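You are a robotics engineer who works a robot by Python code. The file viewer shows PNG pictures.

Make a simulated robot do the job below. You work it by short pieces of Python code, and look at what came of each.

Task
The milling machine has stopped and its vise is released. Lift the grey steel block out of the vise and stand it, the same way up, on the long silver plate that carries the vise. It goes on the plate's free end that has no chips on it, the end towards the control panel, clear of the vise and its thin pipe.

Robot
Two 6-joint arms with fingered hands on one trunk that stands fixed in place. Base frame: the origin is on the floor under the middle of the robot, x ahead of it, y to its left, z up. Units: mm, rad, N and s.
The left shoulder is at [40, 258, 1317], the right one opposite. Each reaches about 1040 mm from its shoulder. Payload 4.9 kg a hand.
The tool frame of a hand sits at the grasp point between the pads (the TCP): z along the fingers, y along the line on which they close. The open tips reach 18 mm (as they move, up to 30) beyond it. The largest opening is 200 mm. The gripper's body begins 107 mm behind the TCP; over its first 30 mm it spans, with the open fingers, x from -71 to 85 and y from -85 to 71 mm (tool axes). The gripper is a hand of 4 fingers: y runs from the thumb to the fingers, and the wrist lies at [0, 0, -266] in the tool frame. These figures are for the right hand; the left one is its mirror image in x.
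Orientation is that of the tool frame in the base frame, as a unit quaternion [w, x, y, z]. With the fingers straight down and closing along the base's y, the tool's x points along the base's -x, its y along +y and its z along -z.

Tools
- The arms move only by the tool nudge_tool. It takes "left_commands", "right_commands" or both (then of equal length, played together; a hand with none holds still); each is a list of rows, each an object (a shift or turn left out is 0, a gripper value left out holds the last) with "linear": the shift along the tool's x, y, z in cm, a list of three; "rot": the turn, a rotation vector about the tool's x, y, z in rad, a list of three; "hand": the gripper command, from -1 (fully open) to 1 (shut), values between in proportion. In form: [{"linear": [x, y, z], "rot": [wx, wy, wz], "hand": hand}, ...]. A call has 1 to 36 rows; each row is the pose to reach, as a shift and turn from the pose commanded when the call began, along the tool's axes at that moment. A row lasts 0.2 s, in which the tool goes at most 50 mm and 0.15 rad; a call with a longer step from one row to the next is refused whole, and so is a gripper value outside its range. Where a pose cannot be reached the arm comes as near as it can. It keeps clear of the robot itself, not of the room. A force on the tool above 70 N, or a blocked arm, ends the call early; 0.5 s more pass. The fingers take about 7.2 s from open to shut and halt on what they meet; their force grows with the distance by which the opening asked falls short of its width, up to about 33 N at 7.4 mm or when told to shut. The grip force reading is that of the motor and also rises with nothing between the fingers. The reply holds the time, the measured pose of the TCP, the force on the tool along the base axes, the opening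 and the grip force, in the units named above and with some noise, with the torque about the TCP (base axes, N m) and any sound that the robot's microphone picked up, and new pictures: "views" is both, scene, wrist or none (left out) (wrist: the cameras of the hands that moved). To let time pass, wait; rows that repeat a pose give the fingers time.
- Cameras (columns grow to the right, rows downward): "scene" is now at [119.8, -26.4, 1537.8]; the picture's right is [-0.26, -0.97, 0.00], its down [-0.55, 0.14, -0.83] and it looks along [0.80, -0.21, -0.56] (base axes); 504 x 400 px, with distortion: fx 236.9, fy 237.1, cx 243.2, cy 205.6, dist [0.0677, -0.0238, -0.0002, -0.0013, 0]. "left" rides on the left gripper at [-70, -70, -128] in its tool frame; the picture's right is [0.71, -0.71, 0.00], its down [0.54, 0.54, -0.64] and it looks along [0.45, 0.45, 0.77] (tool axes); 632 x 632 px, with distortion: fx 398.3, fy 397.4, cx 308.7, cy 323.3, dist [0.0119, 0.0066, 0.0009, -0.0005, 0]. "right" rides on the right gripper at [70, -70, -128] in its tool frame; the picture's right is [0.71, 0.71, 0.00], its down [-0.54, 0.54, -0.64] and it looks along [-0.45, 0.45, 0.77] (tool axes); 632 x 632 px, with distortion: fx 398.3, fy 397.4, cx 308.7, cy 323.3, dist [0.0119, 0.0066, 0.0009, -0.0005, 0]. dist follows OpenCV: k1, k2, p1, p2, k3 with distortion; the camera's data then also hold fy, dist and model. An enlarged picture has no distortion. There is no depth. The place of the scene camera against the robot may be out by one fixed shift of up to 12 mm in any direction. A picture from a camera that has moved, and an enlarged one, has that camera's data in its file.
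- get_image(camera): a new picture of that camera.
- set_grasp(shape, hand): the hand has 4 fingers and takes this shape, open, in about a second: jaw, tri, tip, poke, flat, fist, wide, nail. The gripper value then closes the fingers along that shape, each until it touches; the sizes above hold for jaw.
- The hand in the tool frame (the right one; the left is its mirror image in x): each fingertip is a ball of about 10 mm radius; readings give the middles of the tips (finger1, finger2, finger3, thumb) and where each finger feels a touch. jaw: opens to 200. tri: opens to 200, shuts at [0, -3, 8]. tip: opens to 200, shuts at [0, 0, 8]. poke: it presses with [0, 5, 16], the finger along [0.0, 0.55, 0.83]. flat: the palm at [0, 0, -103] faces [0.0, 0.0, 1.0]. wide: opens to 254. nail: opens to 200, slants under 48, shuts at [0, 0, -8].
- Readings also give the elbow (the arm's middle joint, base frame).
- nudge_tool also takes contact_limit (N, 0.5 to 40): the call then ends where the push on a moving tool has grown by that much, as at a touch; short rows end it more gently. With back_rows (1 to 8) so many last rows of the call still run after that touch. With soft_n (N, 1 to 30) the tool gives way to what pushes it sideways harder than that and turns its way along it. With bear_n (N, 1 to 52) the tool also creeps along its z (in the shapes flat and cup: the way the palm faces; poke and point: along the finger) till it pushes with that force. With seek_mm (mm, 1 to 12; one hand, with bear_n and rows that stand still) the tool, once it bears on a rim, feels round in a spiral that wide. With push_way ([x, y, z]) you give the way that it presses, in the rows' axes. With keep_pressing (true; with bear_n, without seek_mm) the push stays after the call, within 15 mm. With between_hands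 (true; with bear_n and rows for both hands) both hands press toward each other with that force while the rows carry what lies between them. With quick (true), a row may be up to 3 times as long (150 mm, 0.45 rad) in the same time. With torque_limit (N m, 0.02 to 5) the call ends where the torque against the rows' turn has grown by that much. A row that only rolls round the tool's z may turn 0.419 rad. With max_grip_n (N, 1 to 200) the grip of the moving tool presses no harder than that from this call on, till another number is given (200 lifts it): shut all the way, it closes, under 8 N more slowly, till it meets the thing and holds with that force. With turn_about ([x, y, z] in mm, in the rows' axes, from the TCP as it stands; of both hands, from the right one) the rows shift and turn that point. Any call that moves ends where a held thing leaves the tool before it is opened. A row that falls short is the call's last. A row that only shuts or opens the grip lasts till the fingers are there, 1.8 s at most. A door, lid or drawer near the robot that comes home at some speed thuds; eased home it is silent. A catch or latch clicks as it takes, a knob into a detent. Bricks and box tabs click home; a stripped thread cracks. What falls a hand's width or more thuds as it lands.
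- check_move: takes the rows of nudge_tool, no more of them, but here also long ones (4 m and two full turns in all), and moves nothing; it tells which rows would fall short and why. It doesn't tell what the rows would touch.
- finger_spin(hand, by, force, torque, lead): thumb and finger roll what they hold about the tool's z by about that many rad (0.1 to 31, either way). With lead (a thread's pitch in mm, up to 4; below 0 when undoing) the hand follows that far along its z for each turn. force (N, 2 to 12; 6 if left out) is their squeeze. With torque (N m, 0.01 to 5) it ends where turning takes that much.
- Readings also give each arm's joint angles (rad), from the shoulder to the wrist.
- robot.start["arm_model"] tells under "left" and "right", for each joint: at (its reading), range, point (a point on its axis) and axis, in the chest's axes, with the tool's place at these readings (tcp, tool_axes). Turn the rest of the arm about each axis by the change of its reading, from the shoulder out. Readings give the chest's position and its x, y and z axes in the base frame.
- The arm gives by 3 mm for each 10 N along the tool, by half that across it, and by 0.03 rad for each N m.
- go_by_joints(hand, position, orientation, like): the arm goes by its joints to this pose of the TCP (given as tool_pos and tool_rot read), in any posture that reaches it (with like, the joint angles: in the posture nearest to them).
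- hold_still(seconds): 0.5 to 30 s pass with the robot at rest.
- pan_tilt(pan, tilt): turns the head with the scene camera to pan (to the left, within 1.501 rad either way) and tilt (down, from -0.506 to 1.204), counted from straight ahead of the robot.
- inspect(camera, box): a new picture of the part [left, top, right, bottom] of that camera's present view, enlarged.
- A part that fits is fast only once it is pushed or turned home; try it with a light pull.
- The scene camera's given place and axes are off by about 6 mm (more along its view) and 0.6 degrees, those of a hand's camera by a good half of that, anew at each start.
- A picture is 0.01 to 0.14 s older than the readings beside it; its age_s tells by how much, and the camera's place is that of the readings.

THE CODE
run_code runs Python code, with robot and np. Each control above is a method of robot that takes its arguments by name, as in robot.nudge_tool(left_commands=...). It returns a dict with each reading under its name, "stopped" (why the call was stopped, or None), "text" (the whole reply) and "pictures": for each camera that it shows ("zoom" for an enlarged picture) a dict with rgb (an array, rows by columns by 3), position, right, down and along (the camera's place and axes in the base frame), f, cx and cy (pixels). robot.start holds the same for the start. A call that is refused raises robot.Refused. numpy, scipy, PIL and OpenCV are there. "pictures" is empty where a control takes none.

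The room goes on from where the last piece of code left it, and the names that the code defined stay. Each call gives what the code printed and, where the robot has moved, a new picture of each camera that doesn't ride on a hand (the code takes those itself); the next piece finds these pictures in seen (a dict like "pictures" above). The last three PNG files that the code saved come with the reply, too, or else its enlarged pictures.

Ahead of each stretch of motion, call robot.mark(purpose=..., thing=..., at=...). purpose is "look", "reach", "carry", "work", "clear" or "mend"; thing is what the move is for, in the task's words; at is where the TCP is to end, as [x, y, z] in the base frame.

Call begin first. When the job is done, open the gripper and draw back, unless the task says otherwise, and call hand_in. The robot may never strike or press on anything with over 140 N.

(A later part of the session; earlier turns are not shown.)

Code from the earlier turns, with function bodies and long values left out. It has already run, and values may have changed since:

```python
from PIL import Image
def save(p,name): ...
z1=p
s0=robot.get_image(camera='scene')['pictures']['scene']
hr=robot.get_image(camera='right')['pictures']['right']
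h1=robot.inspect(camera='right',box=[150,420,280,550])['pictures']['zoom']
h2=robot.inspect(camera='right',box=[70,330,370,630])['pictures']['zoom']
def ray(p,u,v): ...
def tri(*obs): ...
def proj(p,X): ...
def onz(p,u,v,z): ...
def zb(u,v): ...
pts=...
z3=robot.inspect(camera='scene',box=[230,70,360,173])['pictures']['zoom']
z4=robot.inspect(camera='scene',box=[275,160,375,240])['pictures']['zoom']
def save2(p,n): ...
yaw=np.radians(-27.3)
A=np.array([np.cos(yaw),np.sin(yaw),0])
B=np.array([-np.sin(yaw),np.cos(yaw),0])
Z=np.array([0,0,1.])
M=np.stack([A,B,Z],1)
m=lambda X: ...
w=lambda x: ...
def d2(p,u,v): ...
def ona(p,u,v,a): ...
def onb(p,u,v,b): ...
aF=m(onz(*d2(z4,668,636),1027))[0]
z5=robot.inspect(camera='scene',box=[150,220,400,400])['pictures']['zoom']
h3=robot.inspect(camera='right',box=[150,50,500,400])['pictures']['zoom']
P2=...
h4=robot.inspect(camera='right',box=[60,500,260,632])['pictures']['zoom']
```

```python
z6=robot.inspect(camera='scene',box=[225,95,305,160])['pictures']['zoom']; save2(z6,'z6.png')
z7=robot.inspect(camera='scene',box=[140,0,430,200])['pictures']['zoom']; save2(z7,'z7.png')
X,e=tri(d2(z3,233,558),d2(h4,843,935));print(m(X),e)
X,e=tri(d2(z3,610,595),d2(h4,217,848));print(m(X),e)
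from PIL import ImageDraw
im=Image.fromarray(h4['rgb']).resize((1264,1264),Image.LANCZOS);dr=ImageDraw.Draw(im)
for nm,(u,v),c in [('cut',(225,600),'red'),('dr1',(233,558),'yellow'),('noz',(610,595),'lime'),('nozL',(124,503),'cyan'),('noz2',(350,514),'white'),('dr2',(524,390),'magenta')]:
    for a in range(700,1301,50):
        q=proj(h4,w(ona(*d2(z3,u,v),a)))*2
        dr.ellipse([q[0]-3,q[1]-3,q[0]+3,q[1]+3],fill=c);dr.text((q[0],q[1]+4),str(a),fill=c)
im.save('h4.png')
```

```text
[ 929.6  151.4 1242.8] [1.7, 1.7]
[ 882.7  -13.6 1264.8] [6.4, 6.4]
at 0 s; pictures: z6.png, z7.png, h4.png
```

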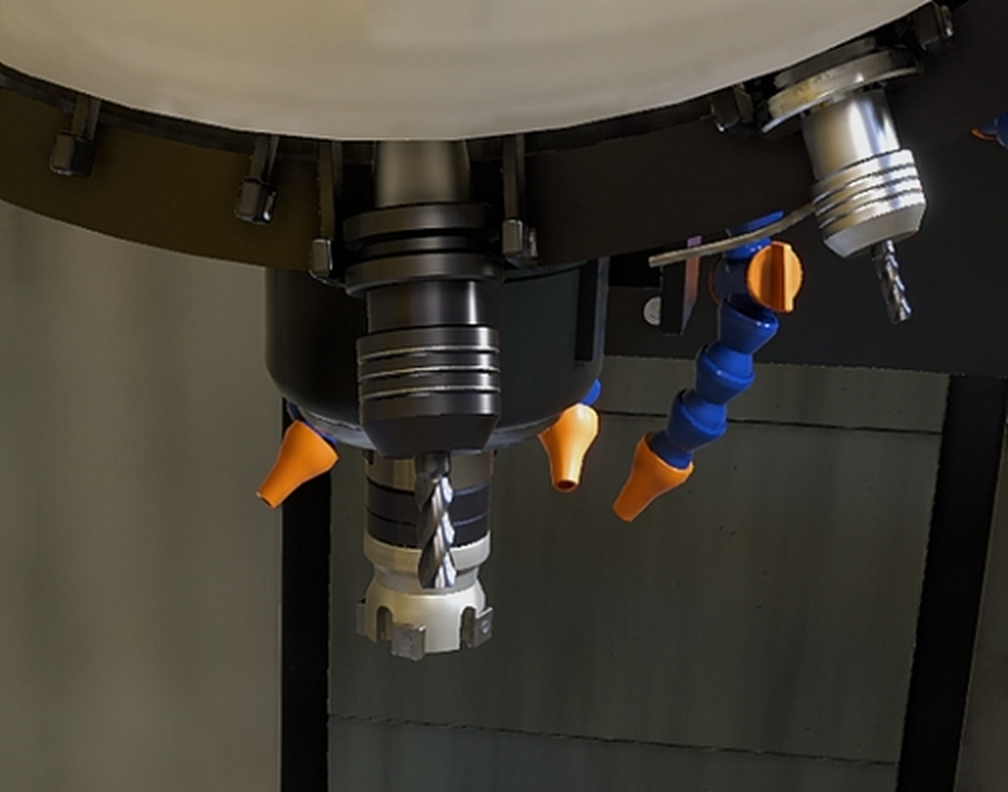

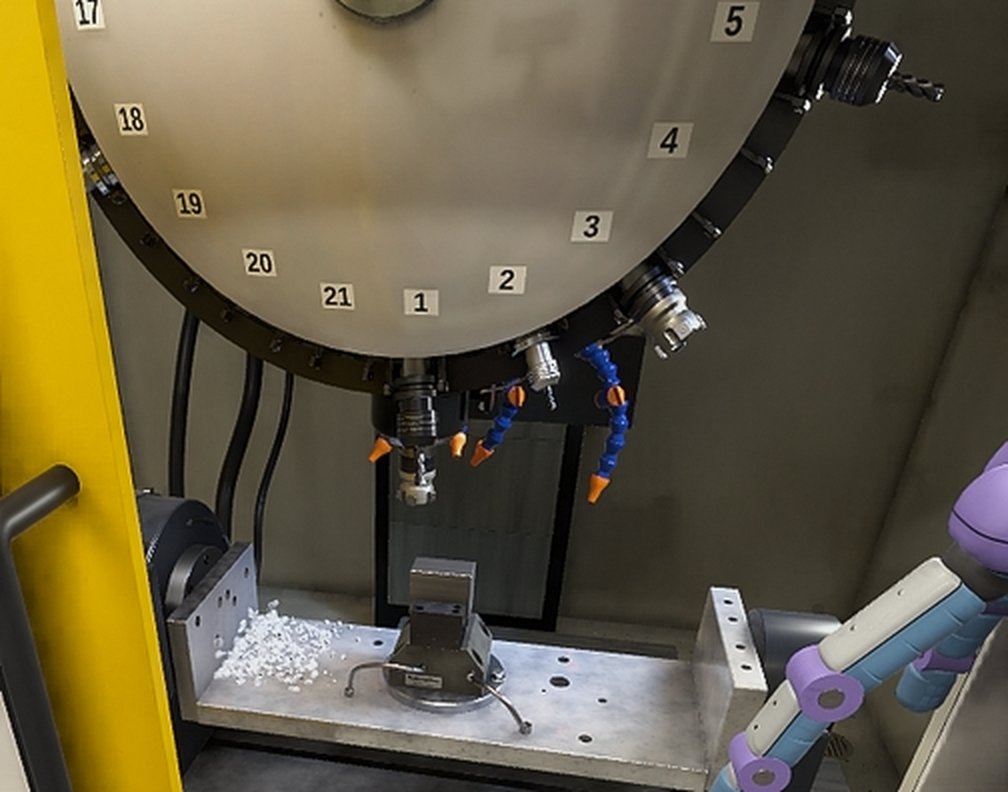

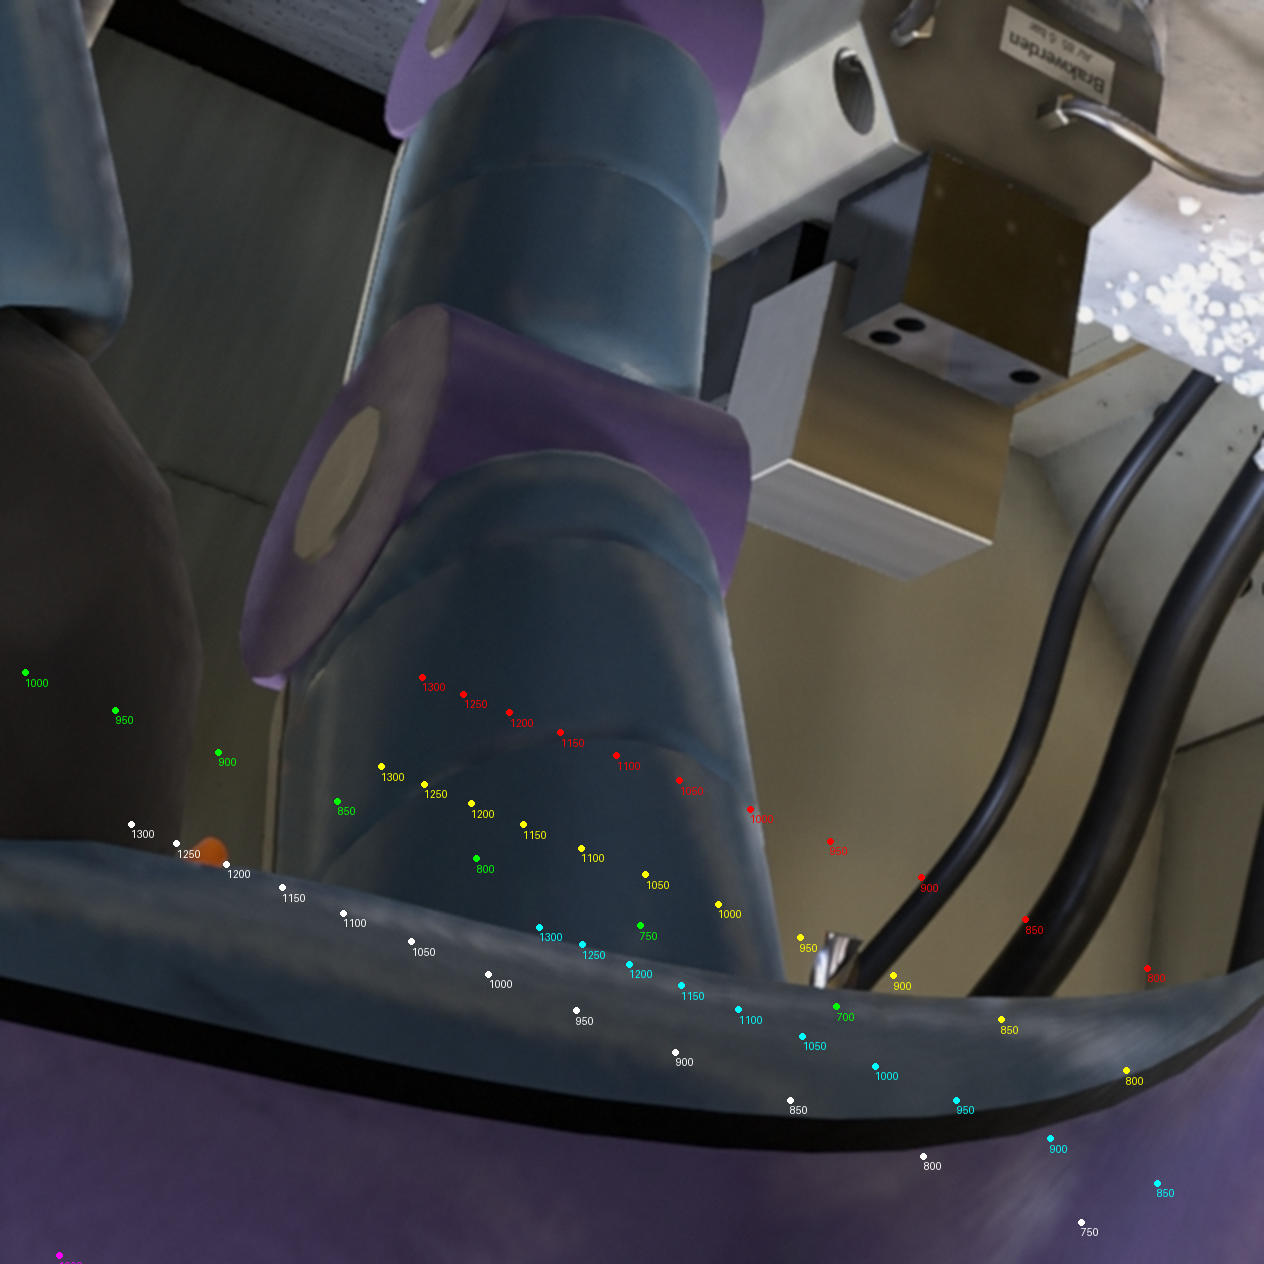

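```python
lab={17:(88,13),18:(131,119),19:(189,203),20:(259,262),21:(338,296),1:(421,302),2:(507,279),3:(591,226),4:(670,140),5:(734,21)}
from scipy.optimize import least_squares
from scipy.spatial.transform import Rotation as Rot
def res(x,a0):
    c=np.array([a0,x[0],x[1]]);R=Rot.from_rotvec(x[3:6]).as_matrix();r=[]
    for k,(u,v) in lab.items():
        t=(k-1)*2*np.pi/21
        X=c+R@np.array([0,-np.sin(t),-np.cos(t)])*x[2]
        r+=list(proj(z7,w(X))-np.array(d2(z7,u,v)[1:]))
    return r
for a0 in (800,850,900):
    s=least_squares(res,[150,1600,200,0,0,0],args=(a0,));print(a0,s.x[:3],np.degrees(s.x[3:]),np.abs(s.fun).max())
print(z6['f'])
for nm,(u,v) in {'tip':(438,585),'nose':(431,455),'nutL':(360,400),'nutR':(500,400),'flangeL':(343,270),'flangeR':(502,270),'cover':(420,138)}.items():
    print(nm,ona(*d2(z6,u,v),930),onb(*d2(z6,u,v),151.4))
# block bottom and jaw details
print('blk bottom FR',onb(h1,209,338,91.5),'blk bottom BR',onb(h1,146,372,91.5),'top FR',onb(h1,175,490,91.5))
print('jaw top back R',onb(h1,215,393,94.6),'jaw top front R',onb(h1,259,369,94.6))
print('pipe L',m(tri(zb(440,497),(h1,380,224))[0]),m(tri(zb(260,492),(h1,525,281))[0]),'pipe R',m(tri(zb(572,520),(h1,267,162))[0]))
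print('disc front',m(onz(*zb(500,622),1027)))
```

```text
800 [ 162.9 1645.6  215.7] [-6.8  0.1 -0.7] 0.6652755837230302
850 [ 172.6 1653.5  231.5] [-6.8  0.1 -0.7] 0.6652755681545841
900 [ 182.2 1661.4  247.3] [-6.8  0.1 -0.7] 0.6652755569401165
1470.0
tip [ 930.   151.7 1244.8] [ 928.   151.4 1245.5]
nose [ 930.   155.1 1281.8] [ 905.6  151.4 1289.5]
nutL [ 930.   175.6 1295.7] [ 793.7  151.4 1336.4]
nutR [ 930.   136.6 1298.2] [1044.6  151.4 1264.3]
flangeL [ 930.   181.1 1330.3] [ 768.8  151.4 1371.6]
flangeR [ 930.   137.8 1332.7] [1034.   151.4 1306.4]
cover [ 930.   161.2 1365.1] [ 868.6  151.4 1378.1]
blk bottom FR [ 898.7   91.5 1115.1] blk bottom BR [ 932.8   91.5 1115.1] top FR [ 898.    91.5 1163.9]
jaw top back R [ 892.8   94.6 1134.2] jaw top front R [ 870.6   94.6 1133.8]
pipe L [ 872.   132.  1067.1] [ 874.   202.2 1058.8] pipe R [ 871.4   81.8 1065.2]
disc front [ 852.1  104.2 1027. ]
at 0 s; pictures: none, as the robot has not moved
```

```python
am=robot.start['arm_model']['right']
q_at=np.array(am['at']);PT=np.array(am['point']);AX=np.array(am['axis']);RG=np.array(am['range'])
chest=np.array([0,0,1317.1])
def fk(q):
    R=np.eye(3);t=np.zeros(3);P=[]
    for i in range(7):
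        P.append(R@PT[i]+t+chest)
        if np.linalg.norm(AX[i])>0:
            Ri=Rot.from_rotvec(AX[i]/np.linalg.norm(AX[i])*(q[i]-q_at[i])).as_matrix()
            t=R@(PT[i]-Ri@PT[i])+t;R=R@Ri
    return R@np.array(am['tcp'])+t+chest,R@np.array(am['tool_axes']).T,np.array(P)
idx=[0,1,3,4,5,6]
def ik(p,R,q0):
    def f(x):
        q=np.zeros(7);q[idx]=x;pp,RR,_=fk(q)
        return np.r_[pp-p,300*Rot.from_matrix(RR@R.T).as_rotvec()]
    s=least_squares(f,np.clip(np.array(q0)[idx],RG[idx,0]+1e-4,RG[idx,1]-1e-4),bounds=(RG[idx,0],RG[idx,1]))
    q=np.zeros(7);q[idx]=s.x;return q,np.linalg.norm(s.fun)
def Rm(th,spin,yawd=0,rolld=0):
    # machine-frame orientation: pitch th down; spin 0: tool y = left(+b)
    t=np.radians(th);z=np.array([np.cos(t),0,-np.sin(t)]);y=np.array([0,1.,0]);x=np.cross(y,z)
    return Rot.from_euler('z',yawd,degrees=True).as_matrix()@Rot.from_euler('x',rolld,degrees=True).as_matrix()@np.stack([x,y,z],1)@Rot.from_euler('z',spin,degrees=True).as_matrix()
p0,R0,Pj=fk(q_at);print(M.T@R0,'\n',Pj@M)
rng=np.random.default_rng(0)
for spin in (0,90,180,270):
  print('spin',spin,'cam off',Rm(45,spin)@[70,-70,-128],'y',Rm(45,spin)[:,1])
  for nm,p in [('pick',[910,122.5,1156]),('place',[872,-65,1068])]:
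    sols=[]
    for k in range(25):
        q,e=ik(w(p),M@Rm(45,spin),q_at if k==0 else rng.uniform(RG[:,0],RG[:,1]))
        if e<.5 and not any(np.abs(q-s).max()<.05 for s in sols): sols.append(q)
    for q in sols:
        P=fk(q)[2]@M;print('  ',nm,np.round(q,2).tolist(),'elb',P[3],'j5',P[4],'wr',P[5])
# finger joints from hand cam (thumb in plane x=0; finger2 also; finger1/3 in y=0)
def quatR(q): return Rot.from_quat([q[1],q[2],q[3],q[0]]).as_matrix()
Rt=quatR(robot.start['right_tool_rot']);pt=np.array(robot.start['right_tool_pos'])
def intool(p,u,v,ax,off=0,Rt=Rt,pt=pt):
    o,d=ray(p,u,v);o=Rt.T@(o-pt);d=Rt.T@d;return o+d*(off-o[ax])/d[ax]
for u,v in [(872,590),(893,560),(941,500),(1045,420)]: print(intool(s0,u/2.5,v/2.5,0))
```

```text
[[-1.  -0.1  0. ]
 [-0.1  1.   0. ]
 [ 0.   0.  -1. ]] 
 [[ 118.9 -143.1 1317.1]
 [ 153.9 -211.  1317.1]
 [ 150.  -293.4 1392.8]
 [ 166.1 -472.5 1585. ]
 [ 258.5 -379.8 1598. ]
 [ 419.5 -164.5 1568.4]
 [ 419.5 -164.5 1513.4]]
spin 0 cam off [-140.  -70.   41.] y [0. 1. 0.]
   pick [0.95, -0.07, 0.0, 1.27, 2.17, 1.82, 1.39] elb [ 428.7  -40.5 1127.9] j5 [ 533.9   19.1 1179.4] wr [ 722.2  122.4 1343.9]
   pick [0.95, -0.07, 0.0, 1.27, 0.18, -1.82, -0.6] elb [ 428.7  -40.5 1127.9] j5 [ 534.    19.1 1179.4] wr [ 722.2  122.4 1343.9]
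   place [0.54, 0.33, 0.0, 1.72, 2.54, 1.87, 1.39] elb [ 395.2 -223.9 1030.9] j5 [ 503.  -173.3 1086.7] wr [ 684.2  -65.1 1255.9]
   place [0.54, 0.33, 0.0, 1.72, 0.59, -1.87, -0.56] elb [ 395.2 -223.9 1030.9] j5 [ 503.  -173.3 1086.7] wr [ 684.2  -65.1 1255.9]
spin 90 cam off [-140.   70.   41.] y [0.7 0.  0.7]
   pick [0.95, -0.07, 0.0, 1.27, 2.17, 1.82, 2.96] elb [ 428.6  -40.5 1127.9] j5 [ 533.8   19.2 1179.3] wr [ 722.1  122.5 1343.8]
   pick [0.95, -0.07, 0.0, 1.27, 0.18, -1.82, 0.97] elb [ 428.6  -40.5 1127.9] j5 [ 533.9   19.2 1179.3] wr [ 722.1  122.5 1343.8]
   place [0.54, 0.33, 0.0, 1.72, 2.54, 1.87, 2.96] elb [ 395.1 -223.9 1030.8] j5 [ 502.9 -173.2 1086.6] wr [ 684.1  -65.  1255.8]
   place [0.54, 0.33, 0.0, 1.72, 0.59, -1.87, 1.01] elb [ 395.1 -223.9 1030.8] j5 [ 502.9 -173.2 1086.6] wr [ 684.1  -65.  1255.8]
spin 180 cam off [-41.  70. 140.] y [ 0. -1.  0.]
   pick [0.95, -0.07, 0.0, 1.27, 0.18, -1.82, 2.54] elb [ 428.6  -40.4 1128. ] j5 [ 533.9   19.3 1179.4] wr [ 722.1  122.6 1343.8]
   pick [0.95, -0.07, 0.0, 1.27, 2.17, 1.82, -1.75] elb [ 428.6  -40.4 1128. ] j5 [ 533.9   19.3 1179.4] wr [ 722.1  122.6 1343.8]
   place [0.54, 0.33, 0.0, 1.72, 2.54, 1.87, -1.75] elb [ 395.2 -223.7 1030.8] j5 [ 502.9 -173.1 1086.6] wr [ 684.1  -64.9 1255.8]
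   place [0.54, 0.33, 0.0, 1.72, 0.59, -1.87, 2.58] elb [ 395.2 -223.7 1030.8] j5 [ 503.  -173.1 1086.6] wr [ 684.1  -64.9 1255.8]
spin 270 cam off [-41. -70. 140.] y [-0.7 -0.  -0.7]
   pick [0.95, -0.07, 0.0, 1.27, 0.18, -1.82, -2.18] elb [ 428.7  -40.5 1128. ] j5 [ 534.    19.2 1179.5] wr [ 722.2  122.5 1343.9]
   pick [0.95, -0.07, 0.0, 1.27, 2.17, 1.82, -0.18] elb [ 428.7  -40.4 1128. ] j5 [ 534.    19.2 1179.5] wr [ 722.2  122.5 1343.9]
   place [0.54, 0.33, 0.0, 1.72, 0.59, -1.87, -2.14] elb [ 395.3 -223.7 1030.9] j5 [ 503.  -173.1 1086.7] wr [ 684.2  -65.  1255.9]
   place [0.54, 0.33, 0.0, 1.72, 2.54, 1.87, -0.18] elb [ 395.3 -223.7 1030.9] j5 [ 503.  -173.1 1086.7] wr [ 684.2  -65.  1255.9]
[  0.  100.8   3.1]
[  0.   95.2 -20.5]
[  0.   82.4 -62.7]
[   0.    52.  -110.6]
at 0 s; pictures: none, as the robot has not moved
```

```python
for q4 in (2.5,2.3,2.0,1.7,1.4,1.1,0.8,0.5):
    out=[]
    for q2 in (2.565,2.3,2.0,1.6,1.3,1.0,0.6,0.3,0,-0.4):
        q=q_at.copy();q[0]=0;q[1]=q2;q[3]=q4;W=fk(q)[2][5]-[40,-258,1317]
        out.append((round(W[1]-258),round(np.hypot(W[0],W[2])),round(np.degrees(np.arctan2(W[2],W[0])))))
    print(q4,round(np.linalg.norm(W)),out)
def row_to(p,R,p_c,R_c,hand=None):
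    r={'linear':(R_c.T@(p-p_c)/10).tolist(),'rot':Rot.from_matrix(R_c.T@R).as_rotvec().tolist()}
    if hand is not None: r['hand']=float(hand)
    return r
for spin in (0,180):
    print(robot.check_move(right_commands=[row_to(w([910,122.5,1156]),M@Rm(45,spin),pt,Rt)])['text'])
```

```text
2.5 306 [(-299, 304, 12), (-313, 301, 9), (-325, 299, 6), (-332, 297, 0), (-329, 298, -4), (-320, 300, -8), (-300, 303, -12), (-280, 305, -13), (-258, 306, -14), (-229, 305, -13)]
2.3 375 [(-330, 368, 18), (-357, 362, 14), (-379, 356, 9), (-391, 351, 1), (-386, 353, -6), (-370, 358, -12), (-333, 368, -17), (-297, 373, -20), (-258, 375, -21), (-206, 372, -19)]
2.0 472 [(-388, 454, 26), (-435, 438, 21), (-474, 420, 14), (-495, 408, 1), (-487, 413, -9), (-458, 428, -17), (-392, 453, -26), (-328, 467, -29), (-258, 472, -30), (-166, 463, -28)]
1.7 558 [(-451, 524, 35), (-522, 492, 29), (-580, 456, 19), (-612, 432, 1), (-600, 442, -12), (-556, 472, -24), (-458, 521, -34), (-363, 548, -38), (-258, 558, -39), (-120, 541, -37)]
1.4 632 [(-516, 577, 43), (-611, 525, 37), (-688, 463, 25), (-731, 419, 2), (-714, 438, -17), (-656, 491, -31), (-525, 573, -43), (-398, 616, -47), (-258, 632, -48), (-74, 605, -46)]
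1.1 692 [(-576, 614, 53), (-693, 538, 46), (-788, 444, 33), (-841, 373, 3), (-820, 404, -23), (-748, 488, -40), (-587, 608, -52), (-430, 670, -56), (-258, 692, -57), (-31, 653, -55)]
0.8 736 [(-625, 637, 62), (-761, 537, 57), (-871, 407, 44), (-932, 296, 4), (-907, 346, -31), (-825, 469, -51), (-639, 630, -62), (-457, 708, -65), (-258, 736, -66), (4, 687, -65)]
0.5 763 [(-660, 649, 73), (-808, 529, 68), (-929, 364, 58), (-996, 196, 6), (-969, 277, -45), (-879, 444, -64), (-675, 639, -72), (-476, 731, -75), (-258, 763, -75), (29, 707, -74)]
right hand would fall short: row 1 (row 1: joint 2 at its end (1 is at the shoulder); short by 547.0 mm and 0.733 rad; another posture of the arm reaches the last pose)
right fingertips at the last pose, as now bent (base frame): [[801.0, -275.0, 1073.0], [919.0, -213.0, 1150.0], [938.0, -345.0, 1228.0], [819.0, -408.0, 1150.0]]
right hand would fall short: row 1 (row 1: joint 2 at its end (1 is at the shoulder); short by 570.0 mm and 3.019 rad; another posture of the arm reaches the last pose)
right fingertips at the last pose, as now bent (base frame): [[938.0, -345.0, 1228.0], [819.0, -407.0, 1150.0], [801.0, -275.0, 1073.0], [920.0, -212.0, 1150.0]]
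at 0 s; pictures: scene
```

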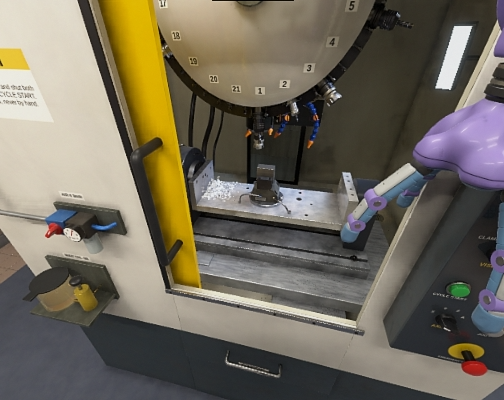

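```python
robot.mark(purpose='look',thing='control panel',at=pt.tolist())
r=robot.pan_tilt(pan=-0.85,tilt=0.35)
s1=r['pictures']['scene'];print({k:v for k,v in s1.items() if k!='rgb'})
Image.fromarray(s1['rgb']).resize((1260,1000),Image.LANCZOS).save('s1.png')
c=ona(*d2(z5,938,440),537);print(c,onb(*d2(z5,963,543),c[1]))
```

```text
{'position': array([  92.6,  -82.5, 1564.4]), 'right': array([-0.8, -0.7,  0. ]), 'down': array([-0.2,  0.3, -0.9]), 'along': array([ 0.6, -0.7, -0.3]), 'f': 236.9, 'cx': 243.2, 'cy': 205.6, 'fy': 237.1, 'dist': array([ 0.1, -0. , -0. , -0. ,  0. ]), 'model': 'radial', 'age_s': 0.044}
[ 537.  -243.8  942.3] [ 473.4 -243.8  939.3]
at 1 s; pictures: scene, s1.png
```

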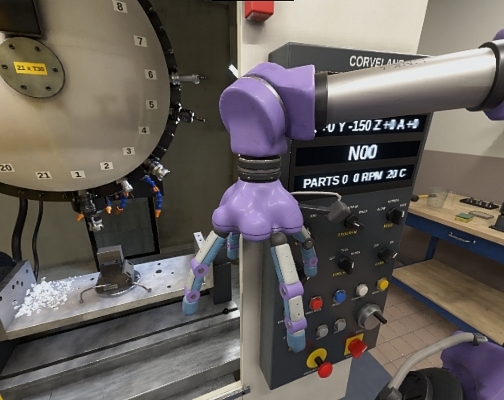

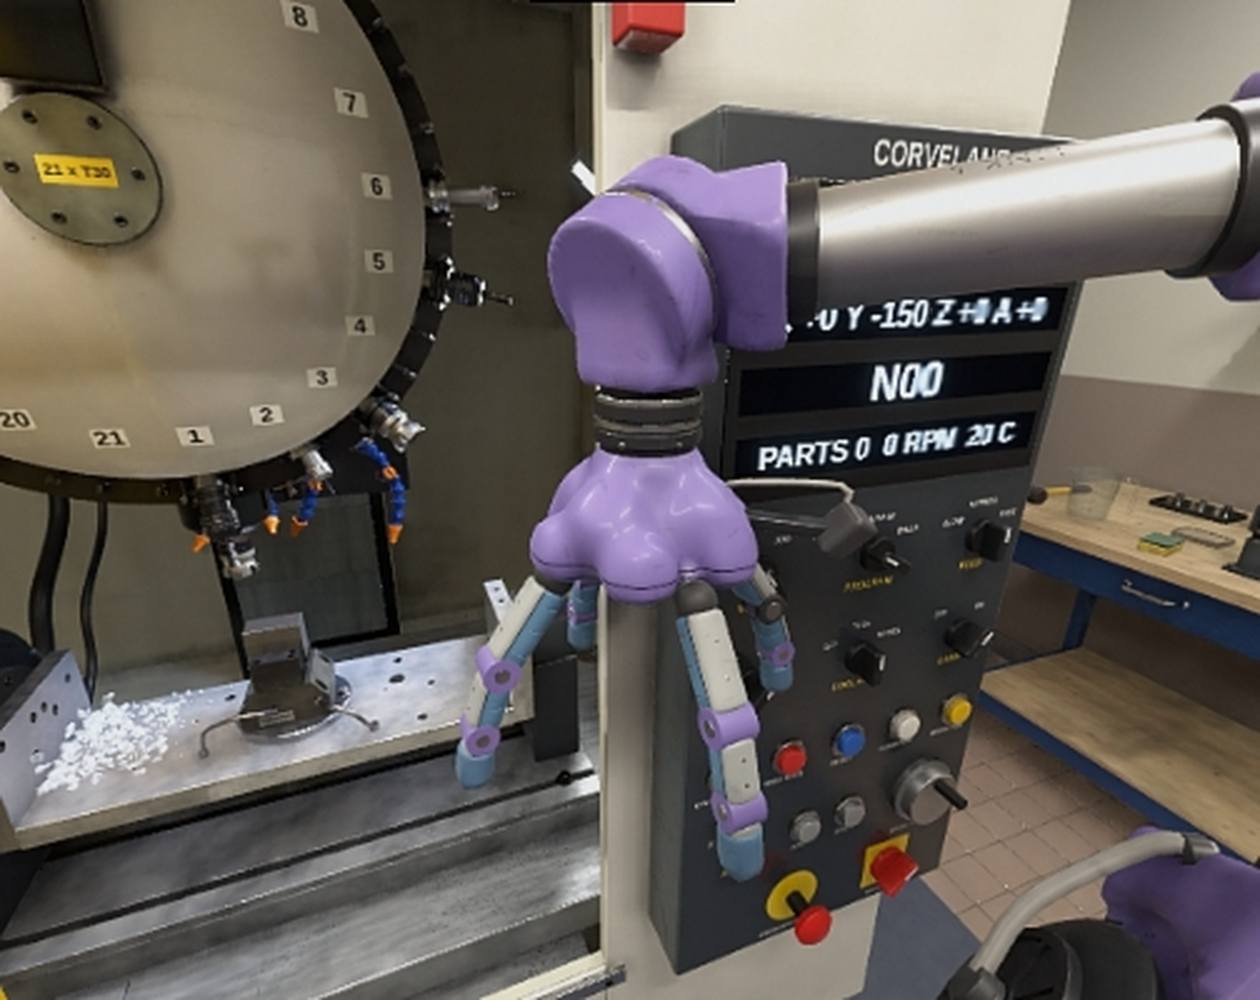

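```python
def s25(p,u,v): return (p,(u+.5)/2.5-.5,(v+.5)/2.5-.5)
for nm,(u,v) in {'TL':(722,105),'BL':(678,973),'BR':(938,868),'R':(1078,290),'estop':(792,895),'wheel':(915,785),'main':(885,862),'knob1':(875,553),'knob2':(985,538),'knob3':(860,660),'knob4':(962,635)}.items(): print(nm,ona(*s25(s1,u,v),473))
print('estop tip',onb(*s25(s1,815,926),ona(*s25(s1,792,895),473)[1]))
print('crank tip',onb(*s25(s1,965,805),ona(*s25(s1,915,785),473)[1]))
print('knob tip',onb(*s25(s1,905,567),ona(*s25(s1,875,553),473)[1]))
print('door edge',ona(*s25(s1,607,100),537),ona(*s25(s1,606,900),537),'red box',onb(*s25(s1,650,32),-200),ona(*s25(s1,612,45),537))
zf=robot.inspect(camera='scene',box=[170,150,350,360])['pictures']['zoom']; 
im=Image.fromarray(zf['rgb']);im.resize((im.width*3,im.height*3),Image.LANCZOS).save('zf.png')
for i in (3,4,5,6): print(i,proj(s1,Pj[i])*2.5,(Pj[i]-s1['position'])@s1['along'])
z8=robot.inspect(camera='scene',box=[60,180,190,310])['pictures']['zoom']; im=Image.fromarray(z8['rgb']);im.resize((im.width*3,im.height*3),Image.LANCZOS).save('z8.png')
for X in ([930,151.5,1245],[898.3,91.5,1164],[900,153.6,1164]): print(proj(z8,w(X))*3+1)
```

```text
TL [ 473.  -238.1 1663.8]
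BL [ 473.  -241.9  940.1]
BR [ 473.  -583.9  929.5]
R [ 473.  -576.6 1564.4]
estop [ 473.  -371.8  982.1]
wheel [ 473.  -518.4 1073.6]
main [ 473. -496.  975.]
knob1 [ 473.  -412.3 1358.5]
knob2 [ 473.  -540.2 1353.3]
knob3 [ 473.  -415.2 1251.7]
knob4 [ 473.  -539.5 1251.2]
estop tip [ 438.4 -371.8  983.5]
crank tip [ 420.  -518.4 1098.4]
knob tip [ 441.8 -412.3 1359.1]
door edge [ 537.  -193.  1677.2] [ 537.  -191.2  981.4] red box [ 489.8 -200.  1697.3] [ 537.  -196.3 1705. ]
3 [1577.8  292.6] 184.21732000000003
4 [1348.2  190.6] 228.82354000000004
5 [638.1 286.5] 306.1298400000001
6 [636.2 395.6] 325.0443400000001
[470.7 420.1]
[696.8 637.3]
[498.3 668.7]
at 1 s; pictures: zf.png, z8.png
```

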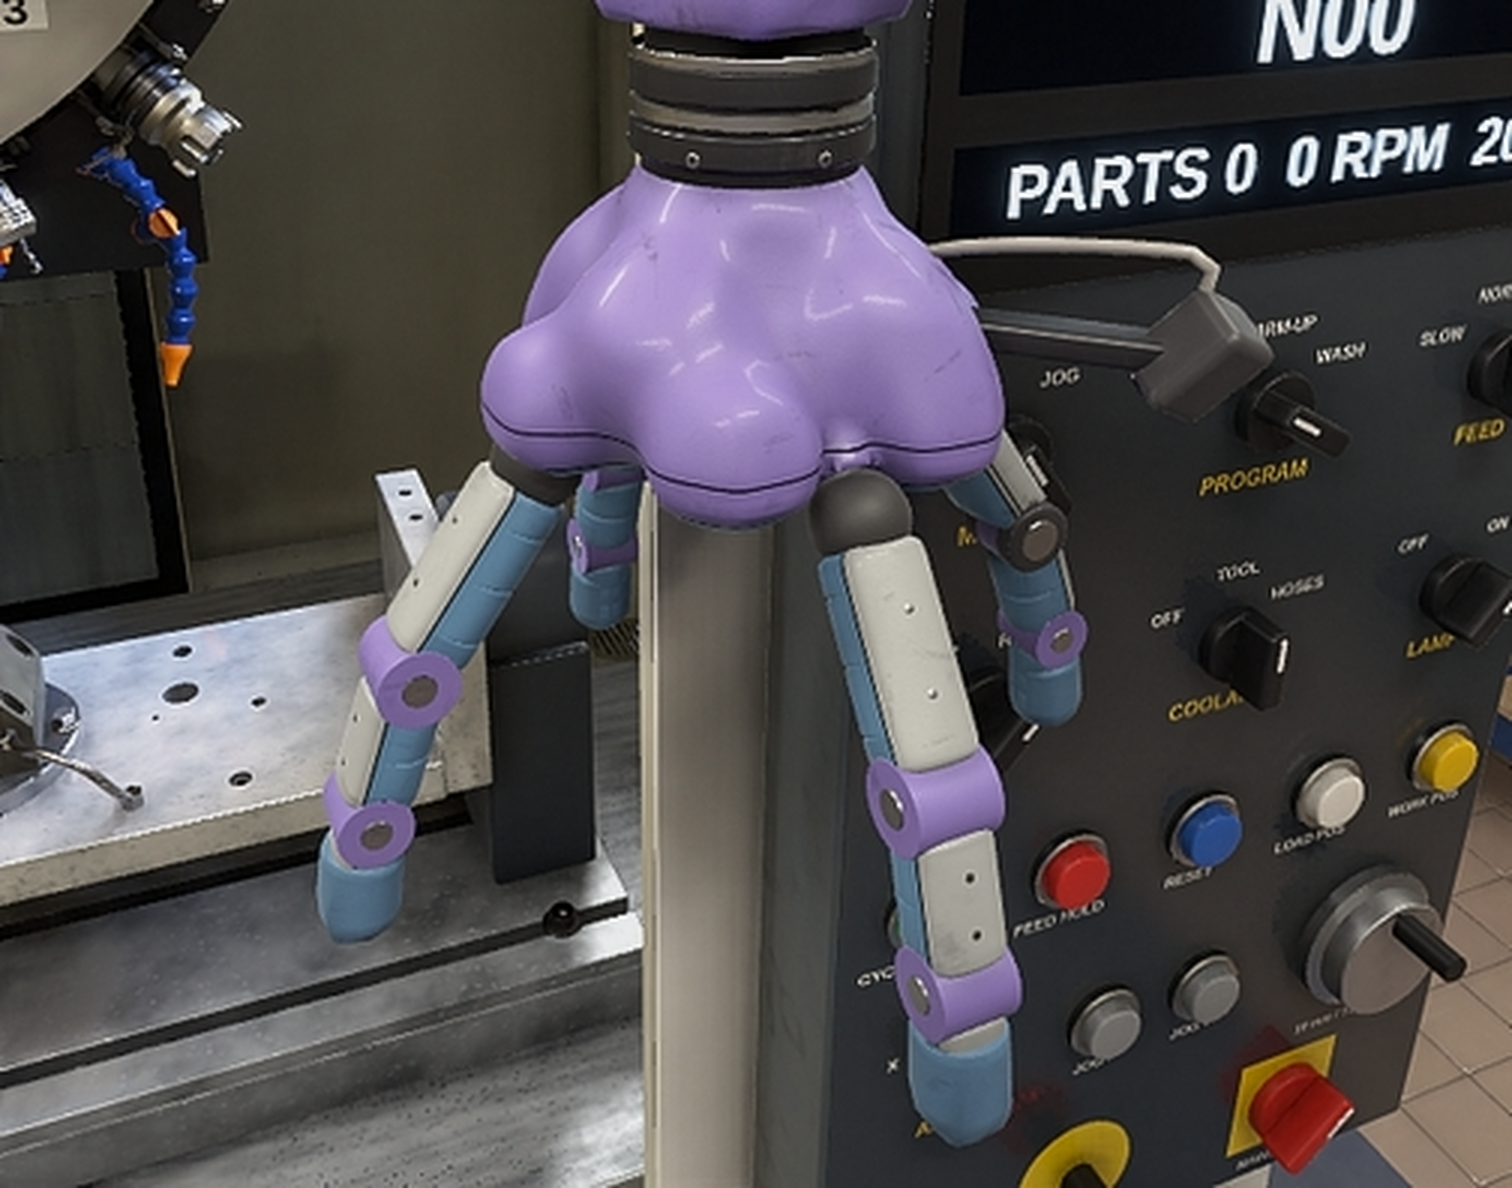

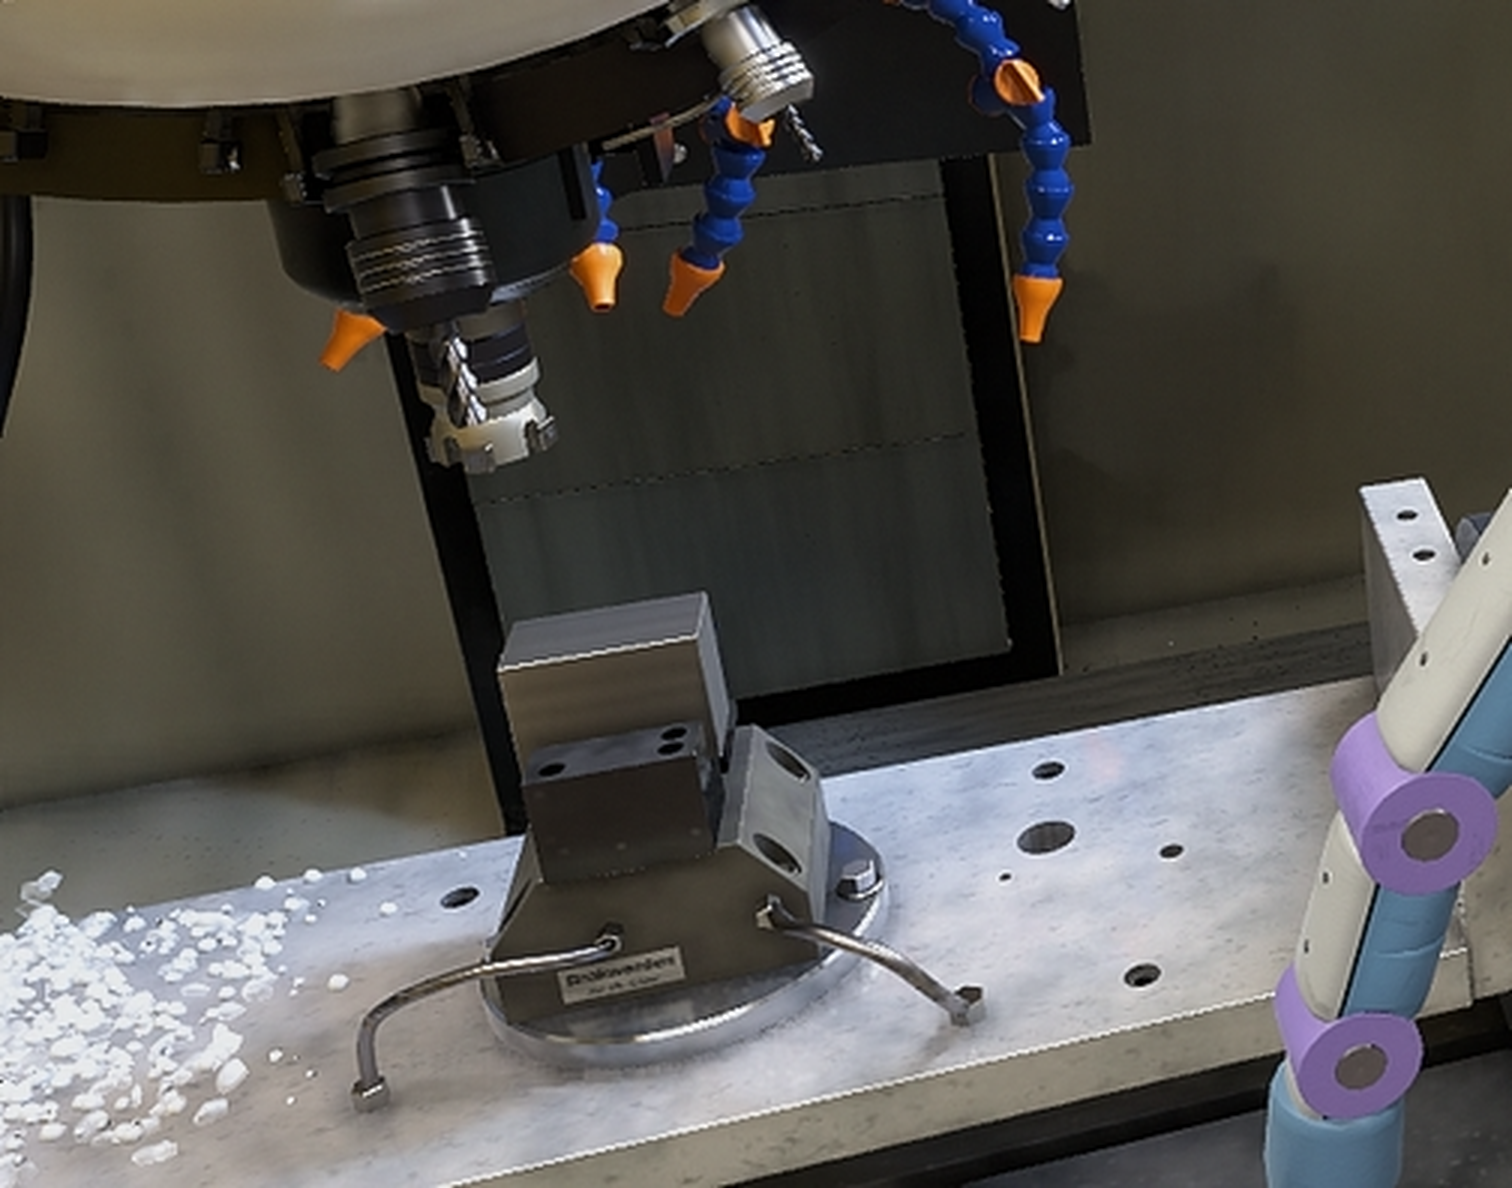

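```python
def boxd(P,lo,hi):
    lo=np.array(lo,float);hi=np.array(hi,float)
    d=np.maximum(lo-P,P-hi);return np.linalg.norm(np.maximum(d,0),axis=-1)+np.minimum(d.max(-1),0)
OB={'wallR':([537,-700,0],[600,-190,2200]),'panel':([473,-590,930],[540,-239,1668]),'sill':([528,-700,0],[600,900,898]),'doorL':([555,280,0],[610,900,2200]),'wallL':([490,310,0],[600,900,2200]),'redbox':([485,-250,1695],[540,-194,1800]),
'estop':([436,-390,964],[475,-354,1000]),'wheel':([445,-550,1042],[475,-486,1105]),'crank':([415,-526,1088],[475,-510,1106]),'main':([440,-520,950],[475,-472,1000]),'buttons':([460,-560,1060],[475,-255,1190])}
for i,bb in enumerate((-287,-413,-540)):
    for zz in (1357,1252): OB[f'knob{i}_{zz}']=([441,bb-16,zz-16],[475,bb+16,zz+16])
OB['knobax']=([445,-300,1060],[475,-265,1095])
def seg(a,b,r0,r1,n): return [(a+(b-a)*t,r0+(r1-r0)*t) for t in np.linspace(0,1,n)]
def armS(q):
    p,R,P=fk(q);f=(P[5]-P[4]);f/=np.linalg.norm(f)
    S=seg(P[1],P[3],55,55,8)+seg(P[3],P[4],55,48,5)+seg(P[4],P[4]+f*30,48,45,2)+seg(P[4]+f*50,P[5]-f*80,33,31,10)+seg(P[5]-f*50,P[5],52,58,3)
    return np.array([s[0] for s in S])@M,np.array([s[1] for s in S])
def clr(C,r):
    best=(1e9,None,None)
    for k,(lo,hi) in OB.items():
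        d=boxd(C,lo,hi)-r;i=d.argmin()
        if d[i]<best[0]:best=(d[i],k,i)
    return best
q1s=np.arange(-1.1,1.6,.15)
for q4 in (2.5,):
    print('q2\\q1',' '.join(f'{x:5.2f}' for x in q1s))
    for q2 in np.arange(2.5,-.41,-.1):
        row=[]
        for q1 in q1s:
            q=q_at.copy();q[[0,1,3]]=q1,q2,q4;row.append(clr(*armS(q))[0])
        print(f'{q2:5.2f}',' '.join(f'{x:5.0f}' for x in row))
print(clr(*armS(q_at)))
q=q_at.copy();q[[0,1,3]]=0,1.57,2.5;print(fk(q)[2],fk(q)[2]@M)
```

```text
q2\q1 -1.10 -0.95 -0.80 -0.65 -0.50 -0.35 -0.20 -0.05  0.10  0.25  0.40  0.55  0.70  0.85  1.00  1.15  1.30  1.45  1.60
 2.50   -88   -71   -49   -30   -13     7    30    46    52    56    67    78    93   116   146   182   221   239   239
 2.40   -83   -67   -49   -32   -16     3    23    36    43    48    58    71    86   109   140   175   214   239   239
 2.30   -74   -60   -54   -52   -25    -5    17    28    35    39    50    64    80   103   133   168   207   239   239
 2.20   -61   -50   -35   -45   -36   -21    -2    22    28    32    42    57    74    97   126   161   200   239   239
 2.10   -55   -53   -38   -24   -27   -24   -17     6    21    25    35    50    69    90   120   154   193   233   236
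 2.00   -44   -49   -43   -36   -31   -22   -20   -10    16    19    28    44    62    85   113   148   186   211   217
 1.90   -22   -23   -27   -27   -26   -24   -20   -17     1    15    22    37    56    79   107   141   167   174   179
 1.80    -2   -10   -17   -15   -14   -22   -20   -19   -13    11    17    30    50    73   101   123   131   137   142
 1.70    19    10    -1    -9   -10   -15   -14   -16   -17    -2    13    25    43    67    81    89    96   101   106
 1.60    42    33    17     6    -3   -11   -15    -8   -19   -14    -2    11    29    46    52    58    63    67    72
 1.50    69    57    38    24     9    -5   -15    -7   -13   -18   -12    -6     5    19    27    28    31    35    39
 1.40    94    65    42    32    20     8   -11   -15   -14   -19   -15   -18   -13    -3     5     7     5     6    10
 1.30   102    73    48    37    25    16    -5   -14   -16   -21   -19   -19   -25   -20   -16   -11    -4    -4    -3
 1.20   110    80    56    40    30    21     9   -10   -18   -19   -25   -29   -29   -31   -33   -34   -36   -32   -24
 1.10   117    88    64    45    37    27    20    -1   -14   -20   -25   -33   -43   -51   -51   -45   -49   -58   -55
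 1.00   124    94    71    52    44    34    26    14    -9   -19   -26   -31   -31   -48   -55   -57   -60   -61   -58
 0.90   131   100    79    60    51    41    33    24     6   -13   -30   -47   -39   -56   -59   -70   -76   -78   -75
 0.80   138   107    85    69    57    49    41    33    19     1   -18   -48   -61   -61   -69   -81   -88   -85   -88
 0.70   146   114    92    77    65    58    49    41    20     6   -15   -31   -46   -56   -75   -87   -83   -82   -78
 0.60   153   121    99    85    74    67    58    51    25     4   -11   -32   -47   -57   -79   -79   -73   -69   -72
 0.50   160   129   106    93    84    76    68    62    34    10    -6   -28   -52   -56   -51   -43   -42   -46   -44
 0.40   166   136   113   100    91    84    78    75    51    29    13    -7   -20   -28   -15   -29   -40   -42   -41
 0.30   173   143   120   107    98    92    89    86    72    53    38    24     8     9     2    -7    -8    -8    -8
 0.20   179   149   127   114   105    99    98    95    92    80    68    55    43    44    31    28    29    30    29
 0.10   185   156   134   121   112   107   106   102    99    98    98    88    79    75    66    65    66    67    66
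-0.00   191   162   141   128   119   114   113   109   106   105   106   109   113   109   103   102   103   104   104
-0.10   196   168   147   136   126   121   121   116   113   112   113   116   121   122   127   139   137   136   137
-0.20   201   174   154   143   133   129   128   123   120   119   120   124   128   129   134   146   162   167   167
-0.30   205   179   160   149   140   136   135   130   127   126   128   131   135   136   142   153   171   188   189
-0.40   209   184   166   156   147   143   142   136   134   133   134   138   142   143   149   160   178   198   199
(np.float64(32.496227569392275), 'panel', np.int64(26))
[[  40.  -181.7 1317.1]
 [  40.  -258.1 1317.1]
 [  40.1 -370.1 1317. ]
 [  72.7 -631.3 1316.8]
 [ 175.2 -548.9 1316.8]
 [ 337.1 -332.2 1317. ]
 [ 304.5 -300.3 1286.2]] [[ 118.9 -143.1 1317.1]
 [ 153.9 -211.  1317.1]
 [ 205.3 -310.5 1317. ]
 [ 354.2 -527.6 1316.8]
 [ 407.4 -407.3 1316.8]
 [ 451.9 -140.6 1317. ]
 [ 408.3 -127.2 1286.2]]
at 1 s; pictures: none, as the robot has not moved
```

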